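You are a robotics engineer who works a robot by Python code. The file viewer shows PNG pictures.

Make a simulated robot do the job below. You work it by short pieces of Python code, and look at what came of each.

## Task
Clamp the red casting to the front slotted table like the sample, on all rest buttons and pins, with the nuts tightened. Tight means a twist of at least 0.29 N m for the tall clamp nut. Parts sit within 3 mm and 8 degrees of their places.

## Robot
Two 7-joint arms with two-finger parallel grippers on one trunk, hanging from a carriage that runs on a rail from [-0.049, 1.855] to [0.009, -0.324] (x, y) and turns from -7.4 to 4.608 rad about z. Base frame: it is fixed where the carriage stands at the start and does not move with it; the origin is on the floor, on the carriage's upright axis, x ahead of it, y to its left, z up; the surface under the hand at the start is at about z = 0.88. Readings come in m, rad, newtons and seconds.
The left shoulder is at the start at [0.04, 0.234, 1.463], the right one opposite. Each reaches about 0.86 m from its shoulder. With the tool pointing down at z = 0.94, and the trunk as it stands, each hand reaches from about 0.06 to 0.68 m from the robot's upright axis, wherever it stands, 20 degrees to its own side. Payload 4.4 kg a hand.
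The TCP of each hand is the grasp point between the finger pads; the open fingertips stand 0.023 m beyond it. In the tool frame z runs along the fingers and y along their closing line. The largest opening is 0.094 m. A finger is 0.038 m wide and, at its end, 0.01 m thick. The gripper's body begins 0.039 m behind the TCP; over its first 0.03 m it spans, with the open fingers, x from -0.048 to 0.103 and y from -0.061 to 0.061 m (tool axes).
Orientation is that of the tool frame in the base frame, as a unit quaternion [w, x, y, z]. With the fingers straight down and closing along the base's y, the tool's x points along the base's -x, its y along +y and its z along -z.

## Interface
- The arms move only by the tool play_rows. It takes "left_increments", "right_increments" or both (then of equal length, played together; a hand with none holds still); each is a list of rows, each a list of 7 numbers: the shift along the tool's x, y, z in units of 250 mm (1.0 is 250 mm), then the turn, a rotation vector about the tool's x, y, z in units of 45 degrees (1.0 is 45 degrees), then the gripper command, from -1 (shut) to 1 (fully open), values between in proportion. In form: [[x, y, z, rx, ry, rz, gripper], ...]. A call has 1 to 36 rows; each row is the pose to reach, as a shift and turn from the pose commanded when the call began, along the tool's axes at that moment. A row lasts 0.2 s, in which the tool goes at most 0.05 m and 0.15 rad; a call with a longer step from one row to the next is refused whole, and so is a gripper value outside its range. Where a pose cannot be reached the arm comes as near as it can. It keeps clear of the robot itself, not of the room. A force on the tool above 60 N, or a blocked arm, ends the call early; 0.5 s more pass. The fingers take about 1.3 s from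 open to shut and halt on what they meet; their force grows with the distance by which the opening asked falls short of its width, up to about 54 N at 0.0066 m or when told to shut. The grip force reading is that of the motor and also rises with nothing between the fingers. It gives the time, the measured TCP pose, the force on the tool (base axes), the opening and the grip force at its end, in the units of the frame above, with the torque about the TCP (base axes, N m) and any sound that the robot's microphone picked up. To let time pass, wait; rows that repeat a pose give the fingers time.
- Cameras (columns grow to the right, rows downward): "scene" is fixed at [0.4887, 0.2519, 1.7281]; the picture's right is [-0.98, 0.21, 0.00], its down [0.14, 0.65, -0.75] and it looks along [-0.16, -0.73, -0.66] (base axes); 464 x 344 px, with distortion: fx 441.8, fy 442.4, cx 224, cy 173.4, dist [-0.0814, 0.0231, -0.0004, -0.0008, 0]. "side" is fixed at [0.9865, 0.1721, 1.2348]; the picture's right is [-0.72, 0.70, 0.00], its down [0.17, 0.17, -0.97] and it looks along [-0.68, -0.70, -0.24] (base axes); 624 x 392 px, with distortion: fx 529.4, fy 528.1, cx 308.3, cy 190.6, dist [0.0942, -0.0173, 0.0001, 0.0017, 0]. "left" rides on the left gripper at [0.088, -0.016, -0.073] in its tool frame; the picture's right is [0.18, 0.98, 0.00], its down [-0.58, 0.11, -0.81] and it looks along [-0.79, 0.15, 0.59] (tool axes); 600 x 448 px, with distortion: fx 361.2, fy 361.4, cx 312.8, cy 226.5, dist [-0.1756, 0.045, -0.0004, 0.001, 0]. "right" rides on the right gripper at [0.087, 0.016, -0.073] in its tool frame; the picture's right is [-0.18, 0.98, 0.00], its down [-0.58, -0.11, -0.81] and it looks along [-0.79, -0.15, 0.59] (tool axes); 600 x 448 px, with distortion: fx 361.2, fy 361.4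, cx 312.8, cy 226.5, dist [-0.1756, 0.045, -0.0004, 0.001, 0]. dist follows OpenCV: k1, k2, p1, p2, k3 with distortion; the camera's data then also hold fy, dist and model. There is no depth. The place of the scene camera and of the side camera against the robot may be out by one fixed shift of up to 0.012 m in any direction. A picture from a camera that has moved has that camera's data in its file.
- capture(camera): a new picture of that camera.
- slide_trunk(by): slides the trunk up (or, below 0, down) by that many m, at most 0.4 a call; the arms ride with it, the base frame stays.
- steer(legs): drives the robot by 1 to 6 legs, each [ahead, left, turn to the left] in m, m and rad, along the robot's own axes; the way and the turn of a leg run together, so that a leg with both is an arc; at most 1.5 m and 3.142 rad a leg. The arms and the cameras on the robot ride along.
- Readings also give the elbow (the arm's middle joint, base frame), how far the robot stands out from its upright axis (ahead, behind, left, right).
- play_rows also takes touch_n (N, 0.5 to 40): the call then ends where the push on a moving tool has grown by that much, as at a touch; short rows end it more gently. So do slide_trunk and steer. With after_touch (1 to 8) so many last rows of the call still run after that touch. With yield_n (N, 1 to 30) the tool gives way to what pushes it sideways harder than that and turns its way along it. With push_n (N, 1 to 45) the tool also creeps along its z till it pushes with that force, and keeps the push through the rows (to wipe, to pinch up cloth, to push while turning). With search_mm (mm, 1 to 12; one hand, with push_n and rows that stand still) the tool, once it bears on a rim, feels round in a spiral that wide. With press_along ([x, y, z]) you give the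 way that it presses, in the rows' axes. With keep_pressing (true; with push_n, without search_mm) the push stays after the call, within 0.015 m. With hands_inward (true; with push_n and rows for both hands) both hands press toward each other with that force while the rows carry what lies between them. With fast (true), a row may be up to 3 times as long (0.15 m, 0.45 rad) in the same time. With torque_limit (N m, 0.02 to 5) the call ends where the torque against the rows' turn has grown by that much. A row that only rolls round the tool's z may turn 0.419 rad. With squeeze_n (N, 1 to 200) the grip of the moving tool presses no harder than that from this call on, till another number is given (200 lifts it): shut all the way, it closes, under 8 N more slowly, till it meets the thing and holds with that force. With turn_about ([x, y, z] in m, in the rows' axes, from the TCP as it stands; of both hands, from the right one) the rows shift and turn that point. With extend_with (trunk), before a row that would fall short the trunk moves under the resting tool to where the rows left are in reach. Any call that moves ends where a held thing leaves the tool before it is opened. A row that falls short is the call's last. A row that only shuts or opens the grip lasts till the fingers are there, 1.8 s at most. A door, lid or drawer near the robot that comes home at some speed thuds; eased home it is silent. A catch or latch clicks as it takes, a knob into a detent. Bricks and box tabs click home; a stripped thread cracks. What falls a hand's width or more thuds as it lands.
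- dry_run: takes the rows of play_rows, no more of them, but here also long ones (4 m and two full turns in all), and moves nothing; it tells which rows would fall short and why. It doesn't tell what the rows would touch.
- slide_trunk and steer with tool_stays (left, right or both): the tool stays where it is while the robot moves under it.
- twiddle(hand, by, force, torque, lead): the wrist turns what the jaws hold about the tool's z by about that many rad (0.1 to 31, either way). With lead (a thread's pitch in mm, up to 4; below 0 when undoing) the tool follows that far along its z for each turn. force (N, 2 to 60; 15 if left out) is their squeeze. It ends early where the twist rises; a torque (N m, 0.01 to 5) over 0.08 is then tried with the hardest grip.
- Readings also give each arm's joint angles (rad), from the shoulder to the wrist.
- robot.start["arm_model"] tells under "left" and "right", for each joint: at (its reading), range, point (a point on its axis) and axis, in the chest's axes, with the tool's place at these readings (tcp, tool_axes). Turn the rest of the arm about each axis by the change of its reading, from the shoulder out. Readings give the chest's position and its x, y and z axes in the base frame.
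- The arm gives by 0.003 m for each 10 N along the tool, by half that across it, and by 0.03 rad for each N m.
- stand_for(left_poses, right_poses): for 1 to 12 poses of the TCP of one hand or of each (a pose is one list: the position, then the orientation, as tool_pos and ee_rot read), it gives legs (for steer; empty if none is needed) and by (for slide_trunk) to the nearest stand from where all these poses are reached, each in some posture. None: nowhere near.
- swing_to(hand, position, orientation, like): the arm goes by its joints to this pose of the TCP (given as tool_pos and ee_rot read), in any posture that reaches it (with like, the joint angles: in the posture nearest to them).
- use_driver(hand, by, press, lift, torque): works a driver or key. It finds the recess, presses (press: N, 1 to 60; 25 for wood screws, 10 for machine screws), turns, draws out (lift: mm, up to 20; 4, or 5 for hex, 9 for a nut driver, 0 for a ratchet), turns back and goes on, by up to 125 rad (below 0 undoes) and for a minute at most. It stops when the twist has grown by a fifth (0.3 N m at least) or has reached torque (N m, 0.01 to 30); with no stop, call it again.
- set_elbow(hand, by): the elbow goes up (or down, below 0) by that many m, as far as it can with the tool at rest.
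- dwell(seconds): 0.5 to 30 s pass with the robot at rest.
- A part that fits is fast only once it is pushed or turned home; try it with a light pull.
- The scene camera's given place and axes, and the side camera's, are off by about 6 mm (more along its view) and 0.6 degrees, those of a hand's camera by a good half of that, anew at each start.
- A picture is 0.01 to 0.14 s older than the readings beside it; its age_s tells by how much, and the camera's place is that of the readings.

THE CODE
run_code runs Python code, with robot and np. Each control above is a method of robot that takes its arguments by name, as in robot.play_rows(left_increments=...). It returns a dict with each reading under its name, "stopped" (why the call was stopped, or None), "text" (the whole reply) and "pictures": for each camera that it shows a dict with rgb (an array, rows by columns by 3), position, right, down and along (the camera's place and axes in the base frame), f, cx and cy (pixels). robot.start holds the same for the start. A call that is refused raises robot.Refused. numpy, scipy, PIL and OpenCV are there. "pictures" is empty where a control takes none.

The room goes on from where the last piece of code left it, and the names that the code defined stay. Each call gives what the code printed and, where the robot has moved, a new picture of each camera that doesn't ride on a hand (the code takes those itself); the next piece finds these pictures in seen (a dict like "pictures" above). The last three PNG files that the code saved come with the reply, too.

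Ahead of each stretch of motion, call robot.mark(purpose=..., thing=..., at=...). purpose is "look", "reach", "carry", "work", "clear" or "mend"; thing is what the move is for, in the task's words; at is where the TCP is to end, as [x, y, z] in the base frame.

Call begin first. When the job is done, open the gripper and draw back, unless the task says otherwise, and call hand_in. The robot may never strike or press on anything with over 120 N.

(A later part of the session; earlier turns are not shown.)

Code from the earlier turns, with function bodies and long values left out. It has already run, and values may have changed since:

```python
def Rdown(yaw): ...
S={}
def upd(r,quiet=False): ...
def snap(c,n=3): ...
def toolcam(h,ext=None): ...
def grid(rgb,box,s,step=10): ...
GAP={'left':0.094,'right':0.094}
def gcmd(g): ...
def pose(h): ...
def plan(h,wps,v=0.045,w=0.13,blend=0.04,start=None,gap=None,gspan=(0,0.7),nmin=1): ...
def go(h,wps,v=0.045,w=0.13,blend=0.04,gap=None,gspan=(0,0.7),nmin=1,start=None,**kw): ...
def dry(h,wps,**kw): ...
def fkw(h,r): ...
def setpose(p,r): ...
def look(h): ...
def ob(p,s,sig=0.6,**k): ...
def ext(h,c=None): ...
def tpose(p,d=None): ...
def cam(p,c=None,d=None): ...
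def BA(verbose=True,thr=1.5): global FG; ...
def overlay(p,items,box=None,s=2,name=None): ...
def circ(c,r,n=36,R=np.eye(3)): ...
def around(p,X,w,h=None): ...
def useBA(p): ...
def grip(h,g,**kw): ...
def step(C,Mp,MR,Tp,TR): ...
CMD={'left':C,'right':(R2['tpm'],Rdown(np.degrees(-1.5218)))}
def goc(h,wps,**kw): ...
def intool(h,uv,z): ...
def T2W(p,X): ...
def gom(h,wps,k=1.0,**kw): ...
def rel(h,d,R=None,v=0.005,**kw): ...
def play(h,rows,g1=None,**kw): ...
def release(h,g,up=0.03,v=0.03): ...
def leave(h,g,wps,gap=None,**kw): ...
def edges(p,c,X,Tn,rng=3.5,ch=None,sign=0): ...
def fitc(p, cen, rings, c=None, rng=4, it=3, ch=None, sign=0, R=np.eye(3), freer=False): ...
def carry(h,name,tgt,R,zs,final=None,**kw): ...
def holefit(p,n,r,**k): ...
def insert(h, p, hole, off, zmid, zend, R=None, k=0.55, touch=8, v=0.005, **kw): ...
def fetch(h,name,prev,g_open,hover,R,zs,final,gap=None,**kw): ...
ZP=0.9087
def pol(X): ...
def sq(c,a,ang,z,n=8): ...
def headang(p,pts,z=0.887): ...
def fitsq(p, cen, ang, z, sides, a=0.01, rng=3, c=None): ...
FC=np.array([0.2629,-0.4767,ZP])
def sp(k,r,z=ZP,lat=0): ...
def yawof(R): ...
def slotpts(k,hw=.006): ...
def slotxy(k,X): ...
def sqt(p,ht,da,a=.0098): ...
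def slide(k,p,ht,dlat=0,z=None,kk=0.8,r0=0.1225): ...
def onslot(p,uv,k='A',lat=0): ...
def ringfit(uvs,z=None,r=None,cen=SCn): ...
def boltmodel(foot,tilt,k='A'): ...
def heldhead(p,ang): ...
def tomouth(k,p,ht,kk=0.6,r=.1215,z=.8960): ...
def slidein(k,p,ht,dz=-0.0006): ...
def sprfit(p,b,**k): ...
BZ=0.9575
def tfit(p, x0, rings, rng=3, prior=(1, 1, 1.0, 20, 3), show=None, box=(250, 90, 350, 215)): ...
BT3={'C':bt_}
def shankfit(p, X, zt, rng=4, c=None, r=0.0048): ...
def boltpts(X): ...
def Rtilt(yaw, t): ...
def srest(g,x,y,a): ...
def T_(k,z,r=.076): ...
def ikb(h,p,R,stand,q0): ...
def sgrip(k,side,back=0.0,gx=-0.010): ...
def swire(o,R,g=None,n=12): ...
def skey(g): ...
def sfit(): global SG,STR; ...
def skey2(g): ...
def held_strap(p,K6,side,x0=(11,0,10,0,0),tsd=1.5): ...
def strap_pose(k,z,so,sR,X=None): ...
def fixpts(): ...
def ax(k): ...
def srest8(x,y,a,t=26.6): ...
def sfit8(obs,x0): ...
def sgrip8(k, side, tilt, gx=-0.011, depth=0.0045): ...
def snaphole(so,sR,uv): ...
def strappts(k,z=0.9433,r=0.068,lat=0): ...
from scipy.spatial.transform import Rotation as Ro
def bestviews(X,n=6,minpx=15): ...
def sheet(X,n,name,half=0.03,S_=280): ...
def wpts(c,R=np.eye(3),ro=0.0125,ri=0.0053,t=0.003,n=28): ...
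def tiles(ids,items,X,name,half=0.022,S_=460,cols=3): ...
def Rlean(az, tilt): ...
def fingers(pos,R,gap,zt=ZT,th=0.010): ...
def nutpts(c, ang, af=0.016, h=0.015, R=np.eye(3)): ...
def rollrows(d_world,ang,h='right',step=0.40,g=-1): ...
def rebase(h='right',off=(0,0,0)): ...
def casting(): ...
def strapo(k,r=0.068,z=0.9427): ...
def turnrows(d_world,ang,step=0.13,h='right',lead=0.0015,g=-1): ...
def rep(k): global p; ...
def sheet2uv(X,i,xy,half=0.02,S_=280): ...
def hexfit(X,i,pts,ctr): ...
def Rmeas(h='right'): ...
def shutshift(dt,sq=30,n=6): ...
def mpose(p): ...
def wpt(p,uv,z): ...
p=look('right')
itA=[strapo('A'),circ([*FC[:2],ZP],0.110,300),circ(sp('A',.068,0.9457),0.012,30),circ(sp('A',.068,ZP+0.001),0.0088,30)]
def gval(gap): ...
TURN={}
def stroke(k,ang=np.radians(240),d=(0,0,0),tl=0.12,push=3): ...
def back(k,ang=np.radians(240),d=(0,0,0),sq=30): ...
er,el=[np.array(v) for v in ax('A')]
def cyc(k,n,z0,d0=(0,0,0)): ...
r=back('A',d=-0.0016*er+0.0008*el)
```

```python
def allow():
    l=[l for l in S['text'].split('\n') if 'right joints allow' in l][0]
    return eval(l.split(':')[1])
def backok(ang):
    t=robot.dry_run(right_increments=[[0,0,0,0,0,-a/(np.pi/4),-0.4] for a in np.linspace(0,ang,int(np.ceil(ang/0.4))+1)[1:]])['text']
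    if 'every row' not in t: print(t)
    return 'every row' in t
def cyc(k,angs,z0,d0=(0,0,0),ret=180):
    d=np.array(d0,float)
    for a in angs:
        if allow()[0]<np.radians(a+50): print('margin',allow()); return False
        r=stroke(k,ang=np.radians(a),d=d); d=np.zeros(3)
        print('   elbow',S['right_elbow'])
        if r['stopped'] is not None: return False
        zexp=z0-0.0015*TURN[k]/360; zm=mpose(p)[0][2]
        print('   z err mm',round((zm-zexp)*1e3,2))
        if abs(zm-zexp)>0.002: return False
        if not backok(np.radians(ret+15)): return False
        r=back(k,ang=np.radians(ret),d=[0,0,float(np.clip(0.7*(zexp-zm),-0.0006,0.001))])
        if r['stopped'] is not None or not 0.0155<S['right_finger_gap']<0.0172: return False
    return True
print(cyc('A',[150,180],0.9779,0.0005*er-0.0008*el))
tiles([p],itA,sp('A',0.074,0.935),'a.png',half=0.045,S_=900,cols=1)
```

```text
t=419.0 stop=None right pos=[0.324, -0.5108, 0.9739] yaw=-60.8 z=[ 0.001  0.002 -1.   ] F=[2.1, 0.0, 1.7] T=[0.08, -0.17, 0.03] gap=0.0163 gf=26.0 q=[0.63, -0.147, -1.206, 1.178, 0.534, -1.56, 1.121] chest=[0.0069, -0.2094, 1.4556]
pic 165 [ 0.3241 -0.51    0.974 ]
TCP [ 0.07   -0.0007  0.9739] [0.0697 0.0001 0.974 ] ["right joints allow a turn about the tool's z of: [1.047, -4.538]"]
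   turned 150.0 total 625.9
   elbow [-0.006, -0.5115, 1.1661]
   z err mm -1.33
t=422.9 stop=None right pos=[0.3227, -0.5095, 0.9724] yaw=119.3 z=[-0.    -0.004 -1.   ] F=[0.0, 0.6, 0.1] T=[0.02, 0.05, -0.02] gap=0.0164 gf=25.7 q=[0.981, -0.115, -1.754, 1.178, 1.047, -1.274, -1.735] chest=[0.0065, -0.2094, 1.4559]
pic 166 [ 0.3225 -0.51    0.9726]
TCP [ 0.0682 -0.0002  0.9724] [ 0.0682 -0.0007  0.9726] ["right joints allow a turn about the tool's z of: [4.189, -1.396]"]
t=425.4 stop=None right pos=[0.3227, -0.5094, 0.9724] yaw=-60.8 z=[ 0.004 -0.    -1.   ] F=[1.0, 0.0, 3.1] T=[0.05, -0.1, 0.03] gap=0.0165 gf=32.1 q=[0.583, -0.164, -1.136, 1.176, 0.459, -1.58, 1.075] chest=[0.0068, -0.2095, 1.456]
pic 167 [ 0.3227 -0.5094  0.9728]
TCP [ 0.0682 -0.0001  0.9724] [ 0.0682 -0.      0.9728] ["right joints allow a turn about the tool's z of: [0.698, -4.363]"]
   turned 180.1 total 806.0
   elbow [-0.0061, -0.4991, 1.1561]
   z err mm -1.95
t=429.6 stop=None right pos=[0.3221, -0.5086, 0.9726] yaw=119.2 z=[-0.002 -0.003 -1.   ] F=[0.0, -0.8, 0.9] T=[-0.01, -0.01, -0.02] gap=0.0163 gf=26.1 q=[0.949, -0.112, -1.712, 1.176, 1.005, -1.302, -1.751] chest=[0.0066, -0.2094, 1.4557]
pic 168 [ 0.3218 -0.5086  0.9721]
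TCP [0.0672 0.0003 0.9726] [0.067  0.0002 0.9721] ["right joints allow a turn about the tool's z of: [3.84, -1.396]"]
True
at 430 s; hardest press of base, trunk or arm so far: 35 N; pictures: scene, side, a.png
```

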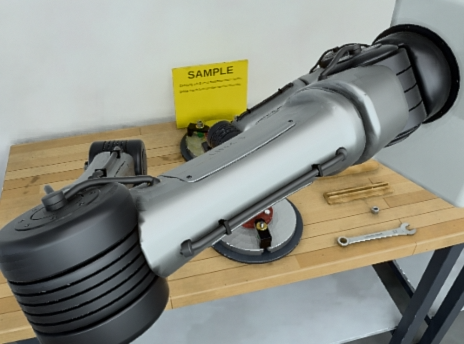

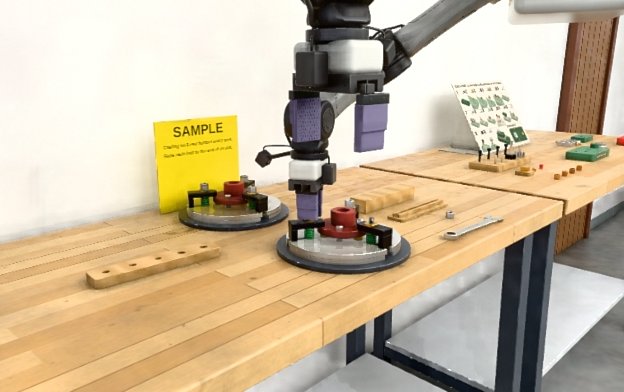

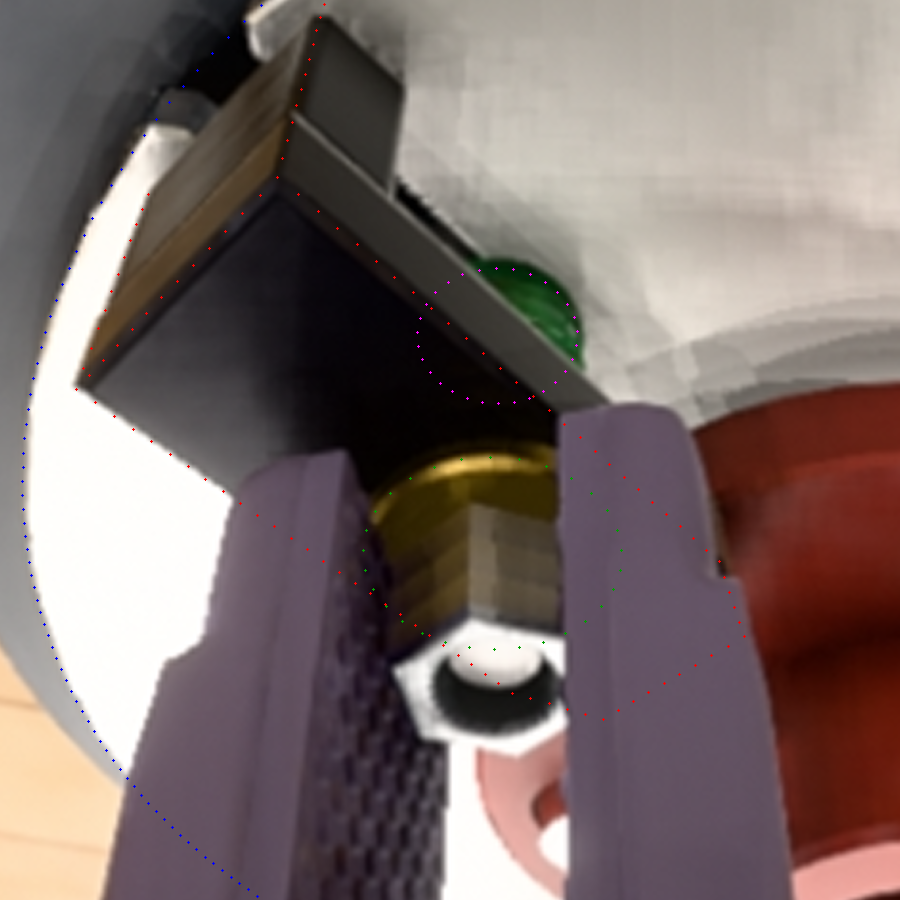

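```python
r=upd(robot.set_elbow(hand='right',by=0.06)); rep('A'); print(S['right_elbow'])
def cyc(k,angs,z0,d0=(0,0,0),ret=180):
    d=np.array(d0,float)
    for a in angs:
        if allow()[0]<np.radians(a+45): print('margin',allow()); return False
        r=stroke(k,ang=np.radians(a),d=d); d=np.zeros(3)
        print('   elbow',S['right_elbow'])
        if r['stopped'] is not None: return False
        zexp=z0-0.0015*TURN[k]/360; zm=mpose(p)[0][2]
        print('   z err mm',round((zm-zexp)*1e3,2))
        if abs(zm-zexp)>0.003: return False
        if not backok(np.radians(ret+10)): return False
        r=back(k,ang=np.radians(ret),d=[0,0,float(np.clip(0.0007+0.8*(zexp-zm),-0.0006,0.0025))])
        if r['stopped'] is not None or not 0.0155<S['right_finger_gap']<0.0172: return False
    return True
print(cyc('A',[180,180],0.9779))
tiles([p],itA,sp('A',0.074,0.935),'a.png',half=0.045,S_=900,cols=1)
```

```text
t=430.6 stop=None right pos=[0.3224, -0.5087, 0.9725] yaw=119.2 z=[-0.003 -0.001 -1.   ] F=[-0.3, 0.2, 1.9] T=[0.0, 0.0, 0.04] gap=0.0162 gf=26.3 q=[1.157, -0.178, -2.044, 1.173, 1.309, -1.075, -1.646] chest=[0.0067, -0.2094, 1.4563]
pic 169 [ 0.3221 -0.5088  0.9721]
TCP [0.0676 0.0004 0.9725] [0.0673 0.0002 0.9721] []
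[0.0534, -0.5992, 1.2965]
Traceback (most recent call last):
  File "code161", line 16, in <module>
    print(cyc('A',[180,180],0.9779))
          ~~~^^^^^^^^^^^^^^^^^^^^^^
  File "code161", line 5, in cyc
    if allow()[0]<np.radians(a+45): print('margin',allow()); return False
       ~~~~~^^
  File "code160", line 2, in allow
    l=[l for l in S['text'].split('\n') if 'right joints allow' in l][0]
      ~~~~~~~~~~~~~~~~~~~~~~~~~~~~~~~~~~~~~~~~~~~~~~~~~~~~~~~~~~~~~~~^^^
IndexError: list index out of range
at 431 s; hardest press of base, trunk or arm so far: 35 N; pictures: scene, side
```

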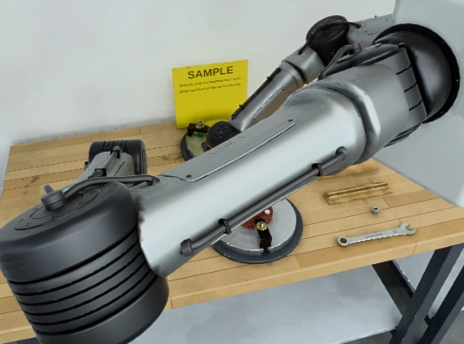

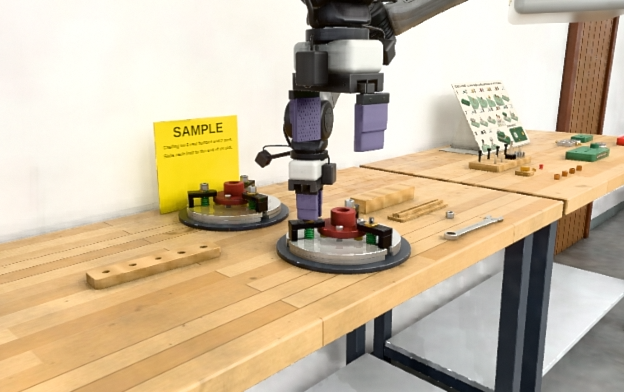

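```python
def fwdok(ang):
    t=robot.dry_run(right_increments=[[0,0,0,0,0,a/(np.pi/4),-1] for a in np.linspace(0,ang,int(np.ceil(ang/0.4))+1)[1:]])['text']
    if 'every row' not in t: print(t)
    return 'every row' in t
def allow():
    l=[l for l in S['text'].split('\n') if 'right joints allow' in l]
    return eval(l[0].split(':')[1]) if l else ([4.0,0] if fwdok(4.0) else [0,0])
print(cyc('A',[180,180],0.9779))
tiles([p],itA,sp('A',0.074,0.935),'a.png',half=0.045,S_=900,cols=1)
```

```text
t=433.1 stop=None right pos=[0.3222, -0.5082, 0.9718] yaw=-60.9 z=[ 0.003 -0.002 -1.   ] F=[3.0, -0.2, 2.0] T=[0.05, -0.14, 0.04] gap=0.0162 gf=26.1 q=[0.852, -0.105, -1.566, 1.175, 0.869, -1.382, 1.326] chest=[0.0069, -0.2094, 1.4562]
pic 170 [ 0.3229 -0.5085  0.9714]
TCP [0.0671 0.0007 0.9718] [0.068  0.0008 0.9714] ["right joints allow a turn about the tool's z of: [1.92, -4.538]"]
   turned 180.1 total 986.1
   elbow [0.01, -0.5691, 1.2149]
   z err mm -2.18
t=436.9 stop=None right pos=[0.3209, -0.5089, 0.9725] yaw=119.3 z=[ 0.002 -0.004 -1.   ] F=[0.4, 0.0, 0.0] T=[-0.02, 0.01, -0.02] gap=0.0163 gf=26.0 q=[1.112, -0.155, -1.972, 1.175, 1.236, -1.122, -1.663] chest=[0.0054, -0.209, 1.4566]
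pic 171 [ 0.321  -0.5089  0.9723]
TCP [ 0.0663 -0.0005  0.9725] [ 0.0665 -0.0005  0.9723] ["right joints allow a turn about the tool's z of: [5.061, -1.396]"]
t=439.7 stop=None right pos=[0.3233, -0.5103, 0.9711] yaw=-60.8 z=[ 0.002 -0.004 -1.   ] F=[1.0, -0.2, 1.6] T=[0.0, -0.16, 0.0] gap=0.0163 gf=31.7 q=[0.775, -0.112, -1.447, 1.168, 0.759, -1.443, 1.264] chest=[0.0057, -0.2091, 1.4566]
pic 172 [ 0.3234 -0.5093  0.971 ]
TCP [ 0.0691 -0.0006  0.9711] [0.0687 0.0003 0.971 ] ["right joints allow a turn about the tool's z of: [1.92, -4.538]"]
   turned 180.1 total 1166.2
   elbow [0.0027, -0.5524, 1.2006]
   z err mm -2.0
t=443.8 stop=None right pos=[0.3209, -0.5076, 0.9725] yaw=119.1 z=[-0.003 -0.005 -1.   ] F=[0.7, -0.8, 0.1] T=[0.0, 0.04, -0.01] gap=0.0162 gf=25.7 q=[1.07, -0.14, -1.902, 1.178, 1.175, -1.175, -1.677] chest=[0.0055, -0.2099, 1.4561]
pic 173 [ 0.3213 -0.508   0.9722]
TCP [0.0657 0.0006 0.9725] [0.0663 0.0005 0.9722] ["right joints allow a turn about the tool's z of: [5.061, -1.396]"]
True
at 444 s; hardest press of base, trunk or arm so far: 35 N; pictures: scene, side, a.png
```

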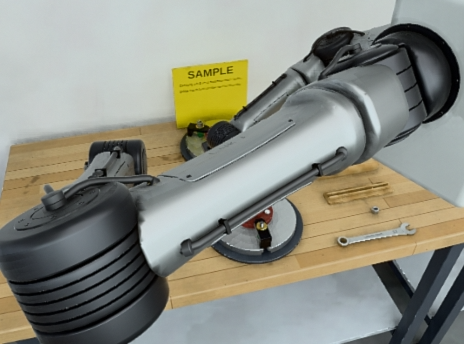

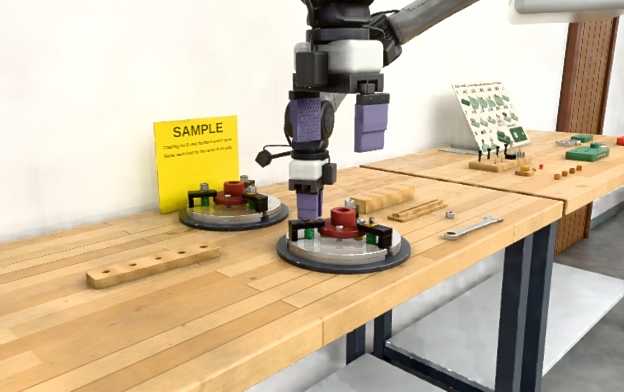

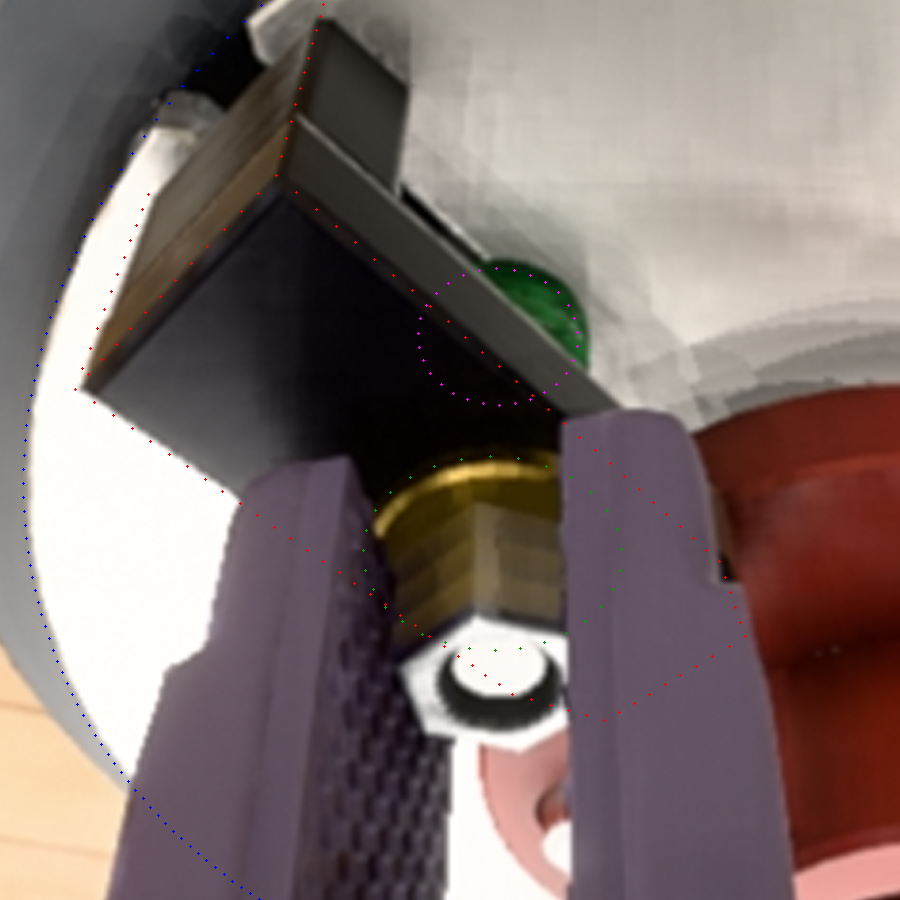

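```python
r=stroke('A',ang=np.radians(180),tl=0.3)
zm=mpose(p)[0][2]
if r['stopped'] is None and backok(np.radians(190)):
    r=back('A',ang=np.radians(180),d=[0,0,float(np.clip(0.0007+0.8*(0.9725-zm),0,0.002))],sq=200)
tiles([p],itA,sp('A',0.074,0.935),'a.png',half=0.045,S_=900,cols=1)
```

```text
t=446.3 stop=None right pos=[0.3224, -0.5095, 0.9714] yaw=-60.7 z=[ 0.006 -0.001 -1.   ] F=[3.1, -1.9, 1.6] T=[0.0, -0.18, 0.06] gap=0.0161 gf=25.6 q=[0.71, -0.119, -1.344, 1.176, 0.663, -1.496, 1.206] chest=[0.0059, -0.2102, 1.4561]
pic 174 [ 0.3222 -0.5095  0.9713]
TCP [ 0.0679 -0.0003  0.9714] [ 0.0678 -0.0004  0.9713] ["right joints allow a turn about the tool's z of: [1.745, -4.538]"]
   turned 179.8 total 1346.0
t=450.8 stop=None right pos=[0.3216, -0.509, 0.9721] yaw=118.9 z=[-0.003  0.002 -1.   ] F=[1.7, -0.6, 0.6] T=[-0.02, -0.03, 0.01] gap=0.016 gf=54.5 q=[1.04, -0.129, -1.848, 1.178, 1.134, -1.211, -1.696] chest=[0.0049, -0.2091, 1.4548]
pic 175 [ 0.3212 -0.509   0.9721]
TCP [ 0.067  -0.0003  0.9721] [ 0.0666 -0.0004  0.9721] ["right joints allow a turn about the tool's z of: [4.887, -1.396]"]
at 451 s; hardest press of base, trunk or arm so far: 35 N; pictures: scene, side, a.png
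```

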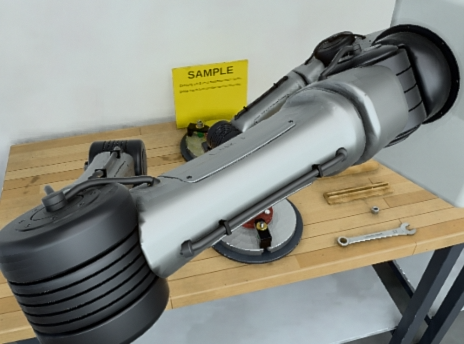

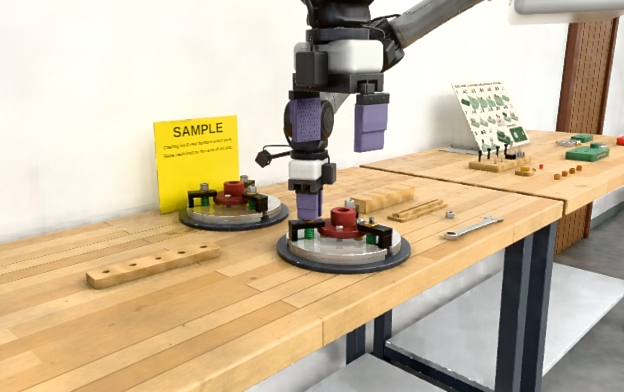

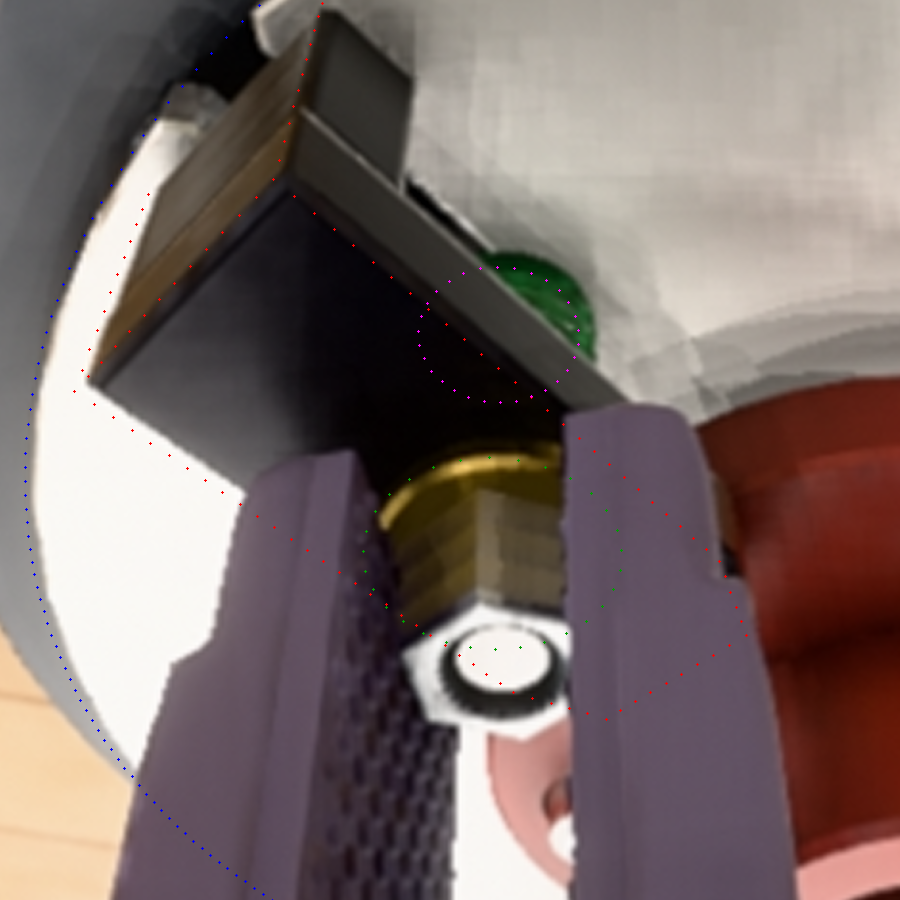

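```python
def tighten(k,ang,d=(0,0,0),tl=0.7,step=0.13):
    y0=yawof(Rmeas())
    r=upd(robot.play_rows(right_increments=turnrows(d,np.radians(ang),step=step,lead=0.0006),torque_limit=tl))
    c0,R0=CMD['right']
    CMD['right']=(c0+np.array(d),Ro.from_rotvec([0,0,-np.radians(ang)]).as_matrix()@R0)
    rep(k); dy=(y0-yawof(Rmeas()))%360; TURN[k]+=dy; print('   turned',round(dy,1),'total',round(TURN[k],1))
    return r
r=tighten('A',180,d=0.0006*er)
tiles([p],itA,sp('A',0.074,0.935),'a.png',half=0.045,S_=900,cols=1)
```

```text
t=456.2 stop=None right pos=[0.3216, -0.5113, 0.9712] yaw=-59.8 z=[ 0.002 -0.001 -1.   ] F=[2.6, -0.9, -0.3] T=[0.05, 0.0, 0.57] gap=0.016 gf=54.0 q=[0.707, -0.122, -1.339, 1.171, 0.658, -1.496, 1.185] chest=[0.0056, -0.2086, 1.4571]
pic 176 [ 0.3219 -0.5101  0.9715]
TCP [ 0.0681 -0.0023  0.9712] [ 0.0677 -0.0011  0.9715] ["right joints allow a turn about the tool's z of: [1.745, -4.538]"]
   turned 178.8 total 1524.8
at 456 s; hardest press of base, trunk or arm so far: 35 N; pictures: scene, side, a.png
```

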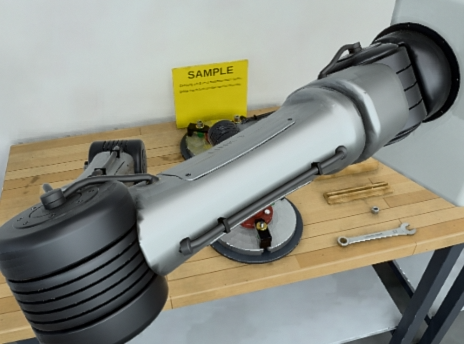

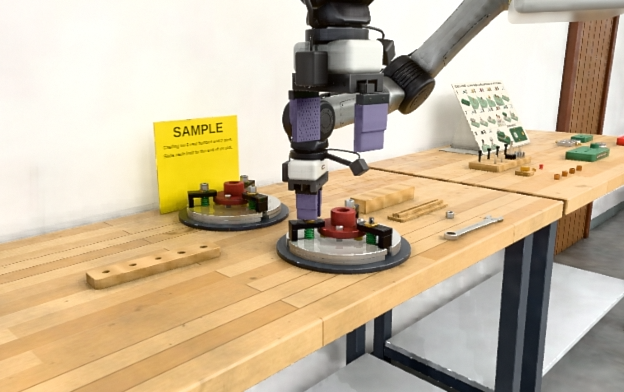

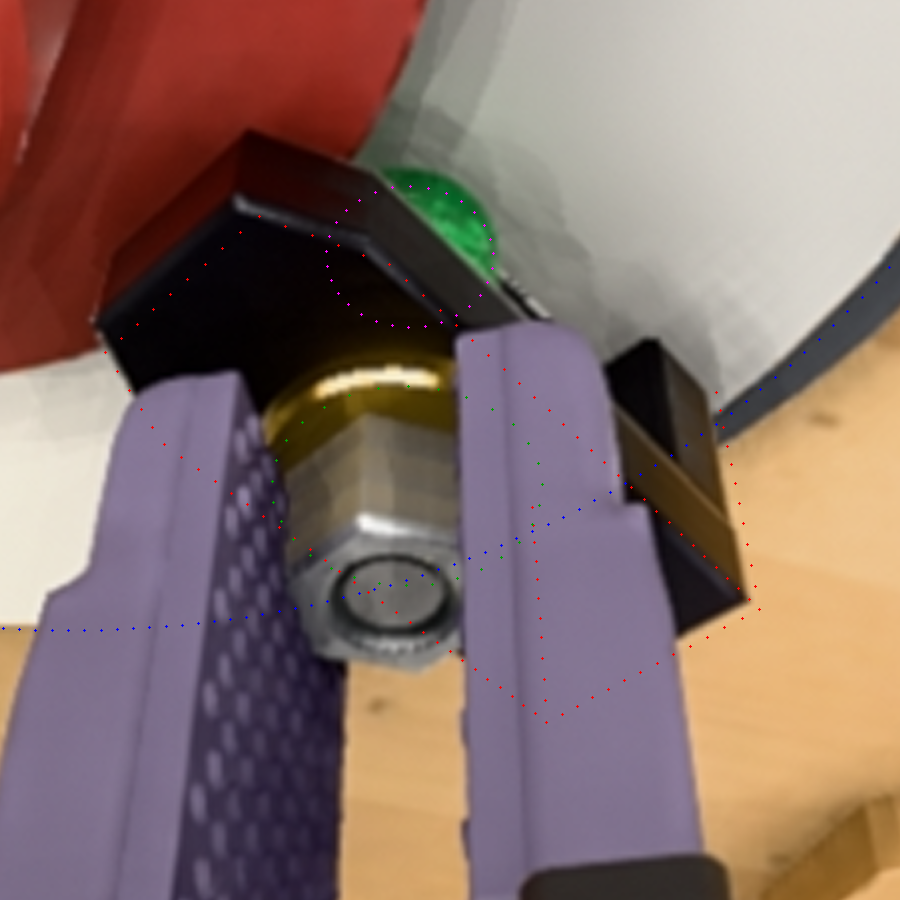

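```python
GAP['right']=0.0
robot.mark(purpose='clear',thing='tall clamp nut',at=[0.3216,-0.5105,1.015])
grip('right',0.030)
p=look('right'); tiles([p],itA,sp('A',0.074,0.935),'b.png',half=0.045,S_=900,cols=1)
pm,Rm=mpose(p); CMD['right']=(pm,Rm)
N2=np.array([-0.0674,-0.4443,0.893])
hov=np.array([N2[0],N2[1],0.938])
wps=[(np.array([pm[0],pm[1],1.02]),Rdown(-55)),(np.array([hov[0]+0.015,hov[1]-0.003,1.005]),Rdown(-5)),(hov,Rdown(-2))]
dry('right',wps,start=CMD['right'])
robot.mark(purpose='reach',thing='tall clamp nut',at=[hov[0],hov[1],0.907])
goc('right',wps,blend=0.025,gap=0.030)
p=look('right')
overlay(p,nutpts(N2,58,0.0165,0.013),(230,50,380,190),7,'a.png')
ps=snap('side',5)
overlay(ps,[circ([*FC[:2],ZP],0.110,120),strapo('A'),strapo('B')],(270,190,420,280),9,'c.png')
```

```text
t=457.0 stop=None right pos=[0.3211, -0.5092, 0.9729] yaw=-60.7 z=[ 0.004 -0.    -1.   ] F=[0.0, 0.0, 0.0] T=[0.02, 0.0, 0.01] gap=0.0299 gf=0.0 q=[0.705, -0.12, -1.337, 1.175, 0.654, -1.497, 1.199] chest=[0.0053, -0.2085, 1.4571]
    err [-0.0024  0.0017 -0.0119] [-0.    -0.004  0.003]
    ['hardest press of base, trunk or arm so far: 35 N', 'stops so far: 1']
pic 177 [ 0.3212 -0.5093  0.9722]
13 every row is in reach
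t=460.0 stop=None right pos=[-0.0682, -0.4453, 0.938] yaw=-2.3 z=[-0.006 -0.006 -1.   ] F=[0.1, 0.7, -0.3] T=[-0.01, 0.0, 0.01] gap=0.0299 gf=0.1 q=[0.567, 0.798, -1.827, 2.169, 0.389, -1.311, 0.613] chest=[0.0056, -0.2091, 1.4568]
    err [-0.0008 -0.001   0.    ] [-0.006  0.006 -0.005]
    ['hardest press of base, trunk or arm so far: 35 N', 'stops so far: 1']
pic 178 [-0.069  -0.4438  0.9377]
at 460 s; hardest press of base, trunk or arm so far: 35 N; pictures: scene, side, b.png, a.png, c.png
```

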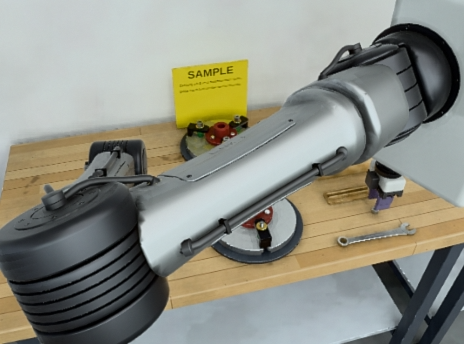

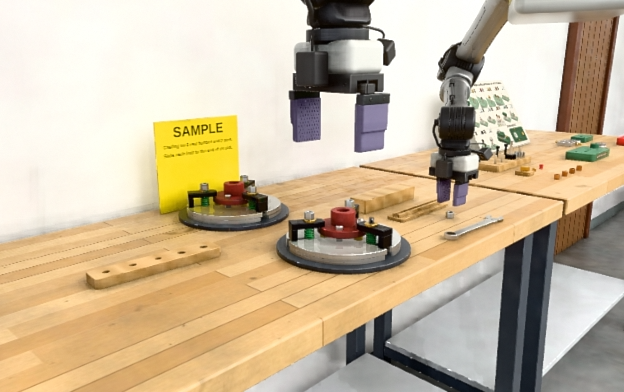

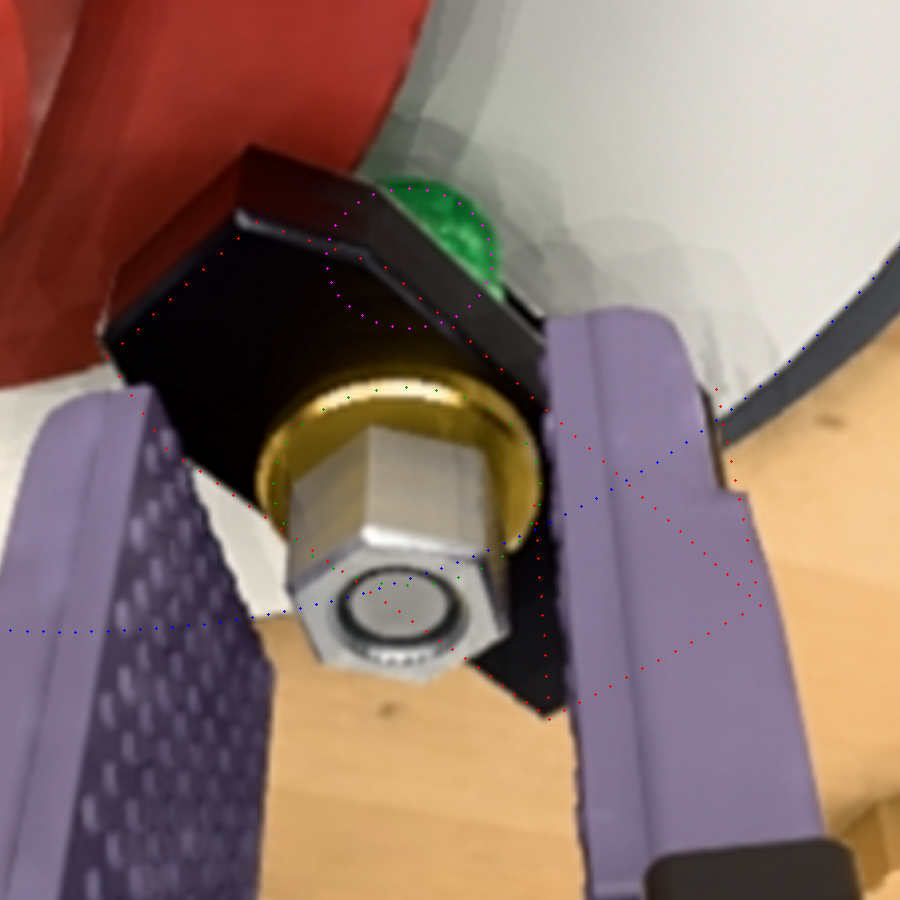

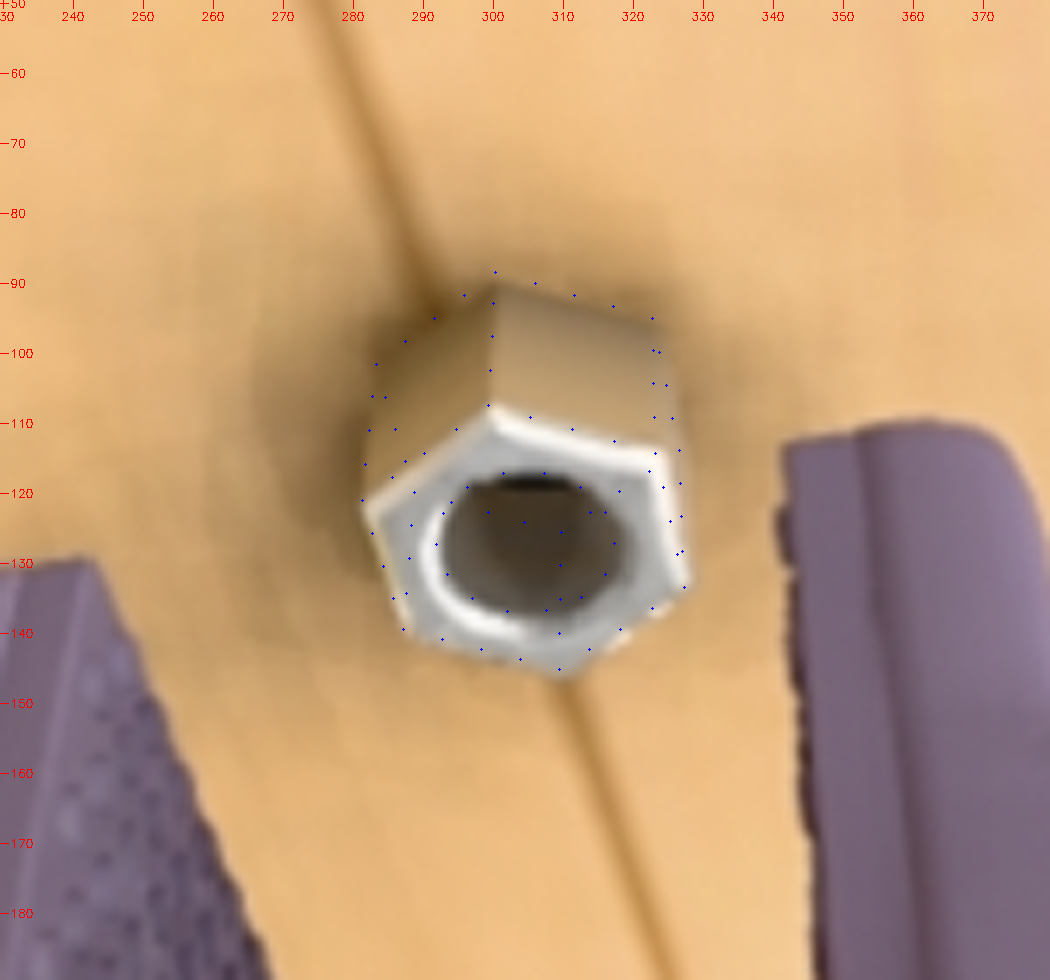

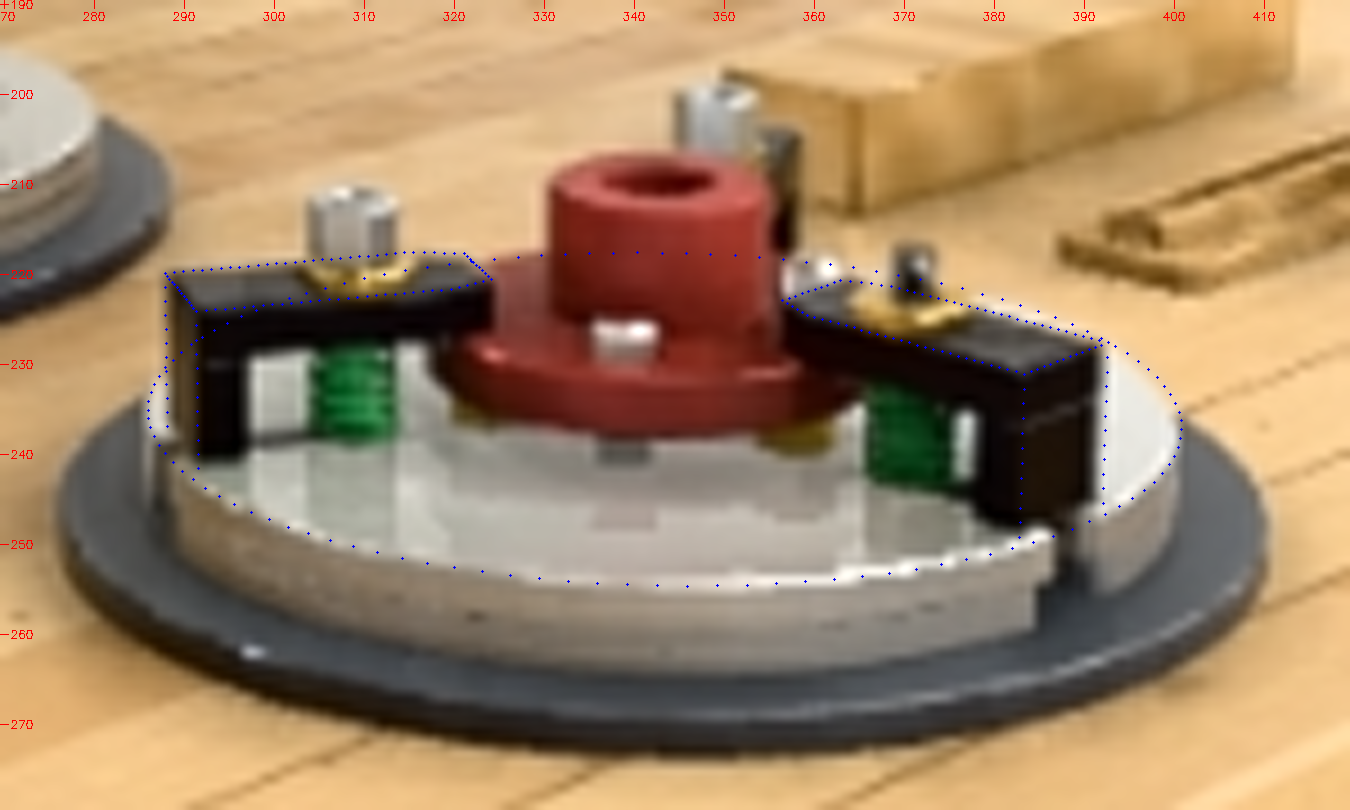

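```python
N2=wpt(p,(305.7,128.0),0.8928); print(N2)
pm,Rm=mpose(p); CMD['right']=(CMD['right'][0],Rm)
tg=np.array([N2[0],N2[1],0.9072]); RN=Rdown(-2)
gom('right',[(tg+[0,0,0.018],RN),(tg+[0,0,0.004],RN),(tg,RN)],k=0.5,v=0.006,blend=0.002,touch_n=5)
p=look('right')
pm,Rm=mpose(p); print(Rm.T@(N2-pm))
overlay(p,nutpts(T2W(p,[0,0,pm[2]-0.893]),yawof(Rm),0.0165,0.013),(230,90,380,230),7,'a.png')
```

```text
[-0.0663 -0.4448  0.8928]
t=462.0 stop=None right pos=[-0.0644, -0.4436, 0.9091] yaw=-1.8 z=[-0.002  0.004 -1.   ] F=[0.2, 0.9, 0.2] T=[-0.01, 0.01, -0.04] gap=0.0299 gf=0.0 q=[0.543, 0.764, -1.827, 2.073, 0.382, -1.246, 0.59] chest=[0.0057, -0.209, 1.4568]
    err [0.0011 0.0015 0.0017] [0.004 0.002 0.003]
    ['hardest press of base, trunk or arm so far: 35 N', 'stops so far: 1']
pic 180 [-0.0648 -0.4433  0.9096]
[ 0.0016 -0.0015  0.0165]
at 462 s; hardest press of base, trunk or arm so far: 35 N; pictures: scene, side, a.png
```

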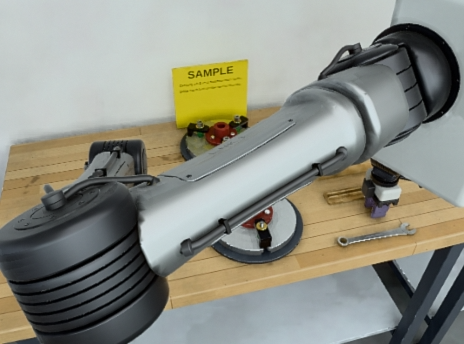

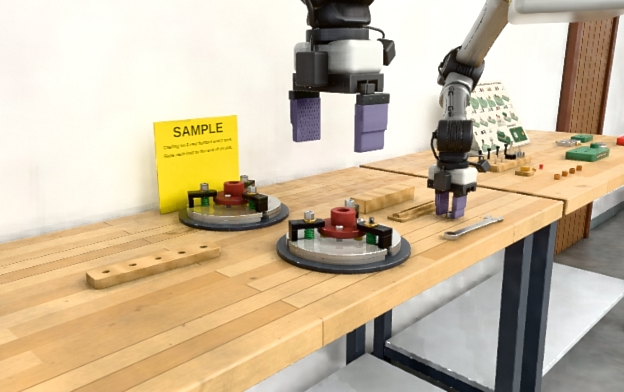

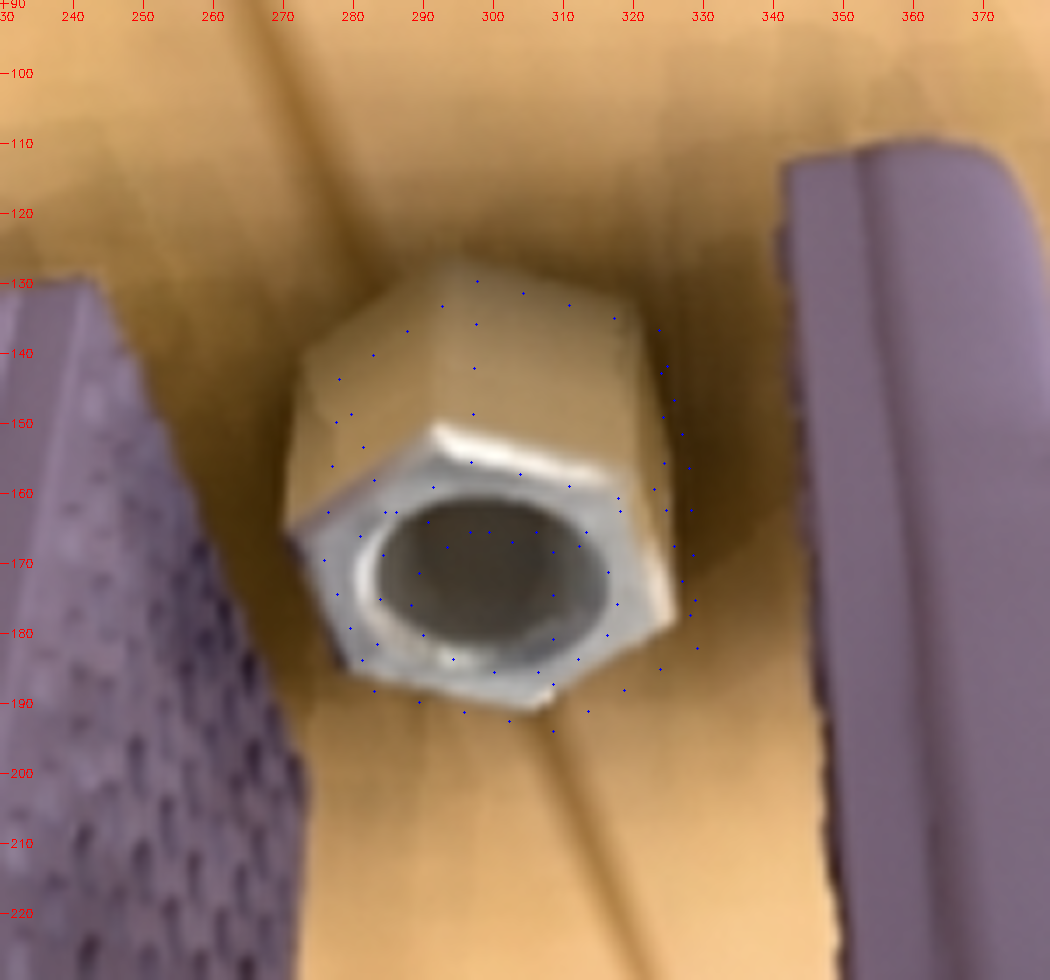

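```python
shutshift([0.0014,-0.0010,0.0016])
p=look('right')
pm,Rm=mpose(p); print(pm,Rm.T@(N2-pm))
overlay(p,nutpts(T2W(p,[0,0,pm[2]-0.893]),yawof(Rm),0.0165,0.013),(230,90,380,230),7,'a.png')
c0,R0=CMD['right']
for y in (100,115,130):
    print(y,end=' ')
    dry('right',[(c0+[0,0,0.06],R0),(np.array([*BT3['B'][:2],1.01]),Rdown(y)),(np.array([*BT3['B'][:2],0.978]),Rdown(y))],start=CMD['right'])
```

```text
t=463.2 stop=None right pos=[-0.0661, -0.4441, 0.9089] yaw=-1.8 z=[-0.002  0.004 -1.   ] F=[0.6, -0.3, -0.7] T=[0.0, 0.0, -0.02] gap=0.0166 gf=25.7 q=[0.541, 0.766, -1.827, 2.07, 0.382, -1.241, 0.588] chest=[0.0056, -0.2091, 1.4568]
pic 181 [-0.0664 -0.4439  0.9079]
[-0.0662 -0.444   0.9084] [-0.     -0.0009  0.0156]
100 18 every row is in reach
115 20 every row is in reach
130 22 every row is in reach
at 463 s; hardest press of base, trunk or arm so far: 35 N; pictures: scene, side, a.png
```

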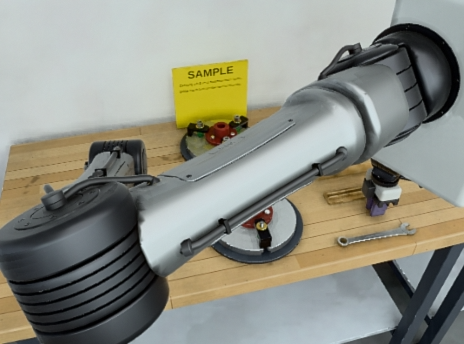

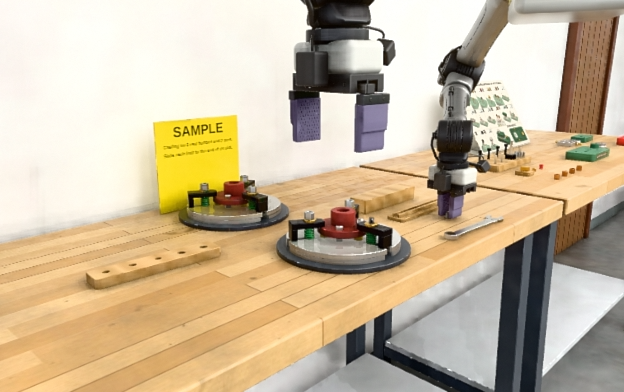

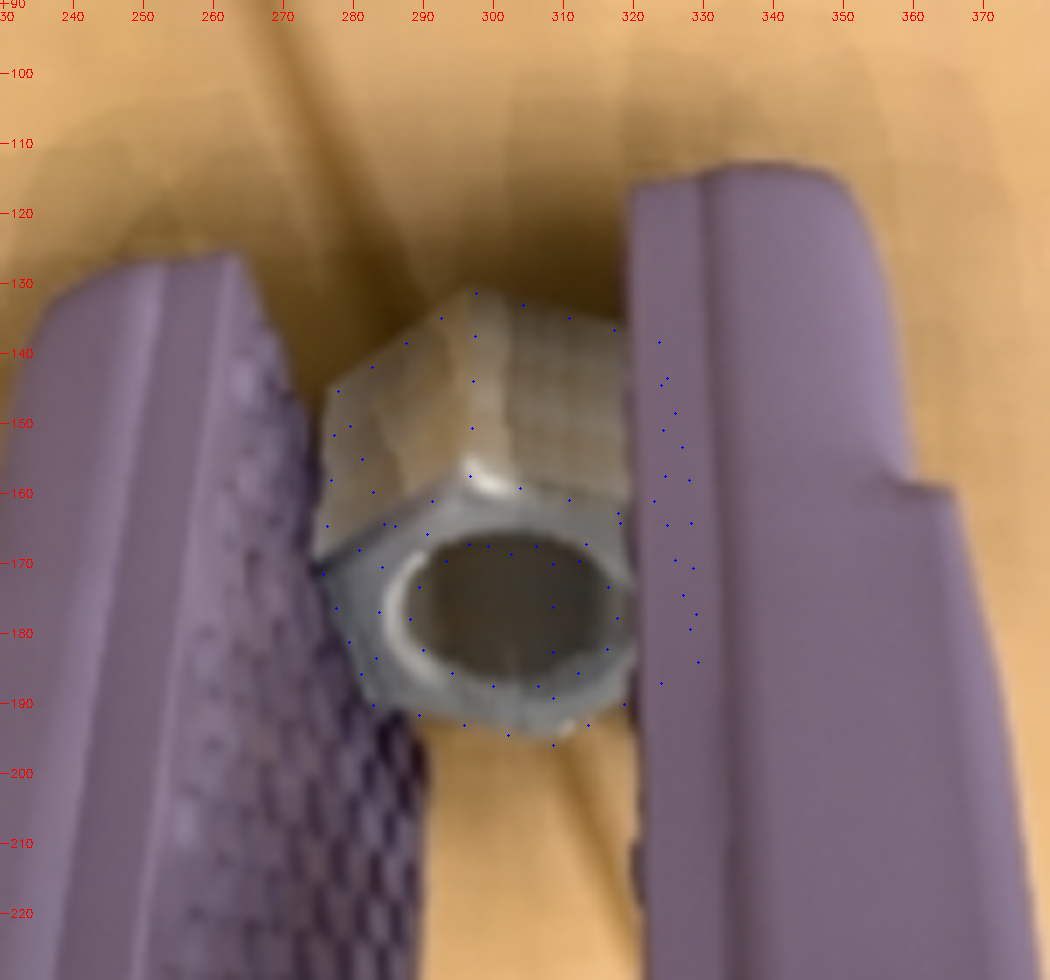

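```python
nb=np.array([0.0002,0,0.0284])
RN=Rdown(115)
btB=np.array([0.2615,-0.4084,BZ])
tg=btB+[0,0,0.019]-RN@nb
robot.mark(purpose='carry',thing='tall clamp nut',at=(btB-[0,0,0.006]-RN@nb).tolist())
c0,R0=CMD['right']
goc('right',[(c0+[0,0,0.06],R0),(np.array([0.06,-0.43,1.02]),Rdown(45)),(tg+[-0.02,-0.002,0.012],RN),(tg,RN)],blend=0.02,v=0.04,w=0.14)
p=look('right')
pm,Rm=mpose(p)
overlay(p,[circ(btB,0.0042,16),circ(btB-[0,0,0.0118],0.012,24)]+nutpts(T2W(p,nb-[0,0,0.013]),yawof(Rm),0.0165,0.013),(230,60,380,210),7,'a.png')
print(allow(),S['right_elbow'])
```

```text
t=467.6 stop=None right pos=[0.2611, -0.4067, 1.0076] yaw=115.3 z=[ 0.     0.004 -1.   ] F=[-0.4, -0.2, -0.5] T=[0.01, -0.02, 0.0] gap=0.0159 gf=26.4 q=[1.105, -0.101, -1.976, 1.613, 1.075, -1.271, -1.21] chest=[0.0054, -0.209, 1.4553]
    err [-0.0003  0.0015  0.0027] [ 0.004 -0.     0.006]
    ['hardest press of base, trunk or arm so far: 35 N', 'stops so far: 1']
pic 182 [ 0.2608 -0.4068  1.0074]
[4.712, -1.92] [0.0273, -0.6102, 1.2787]
at 468 s; hardest press of base, trunk or arm so far: 35 N; pictures: scene, side, a.png
```

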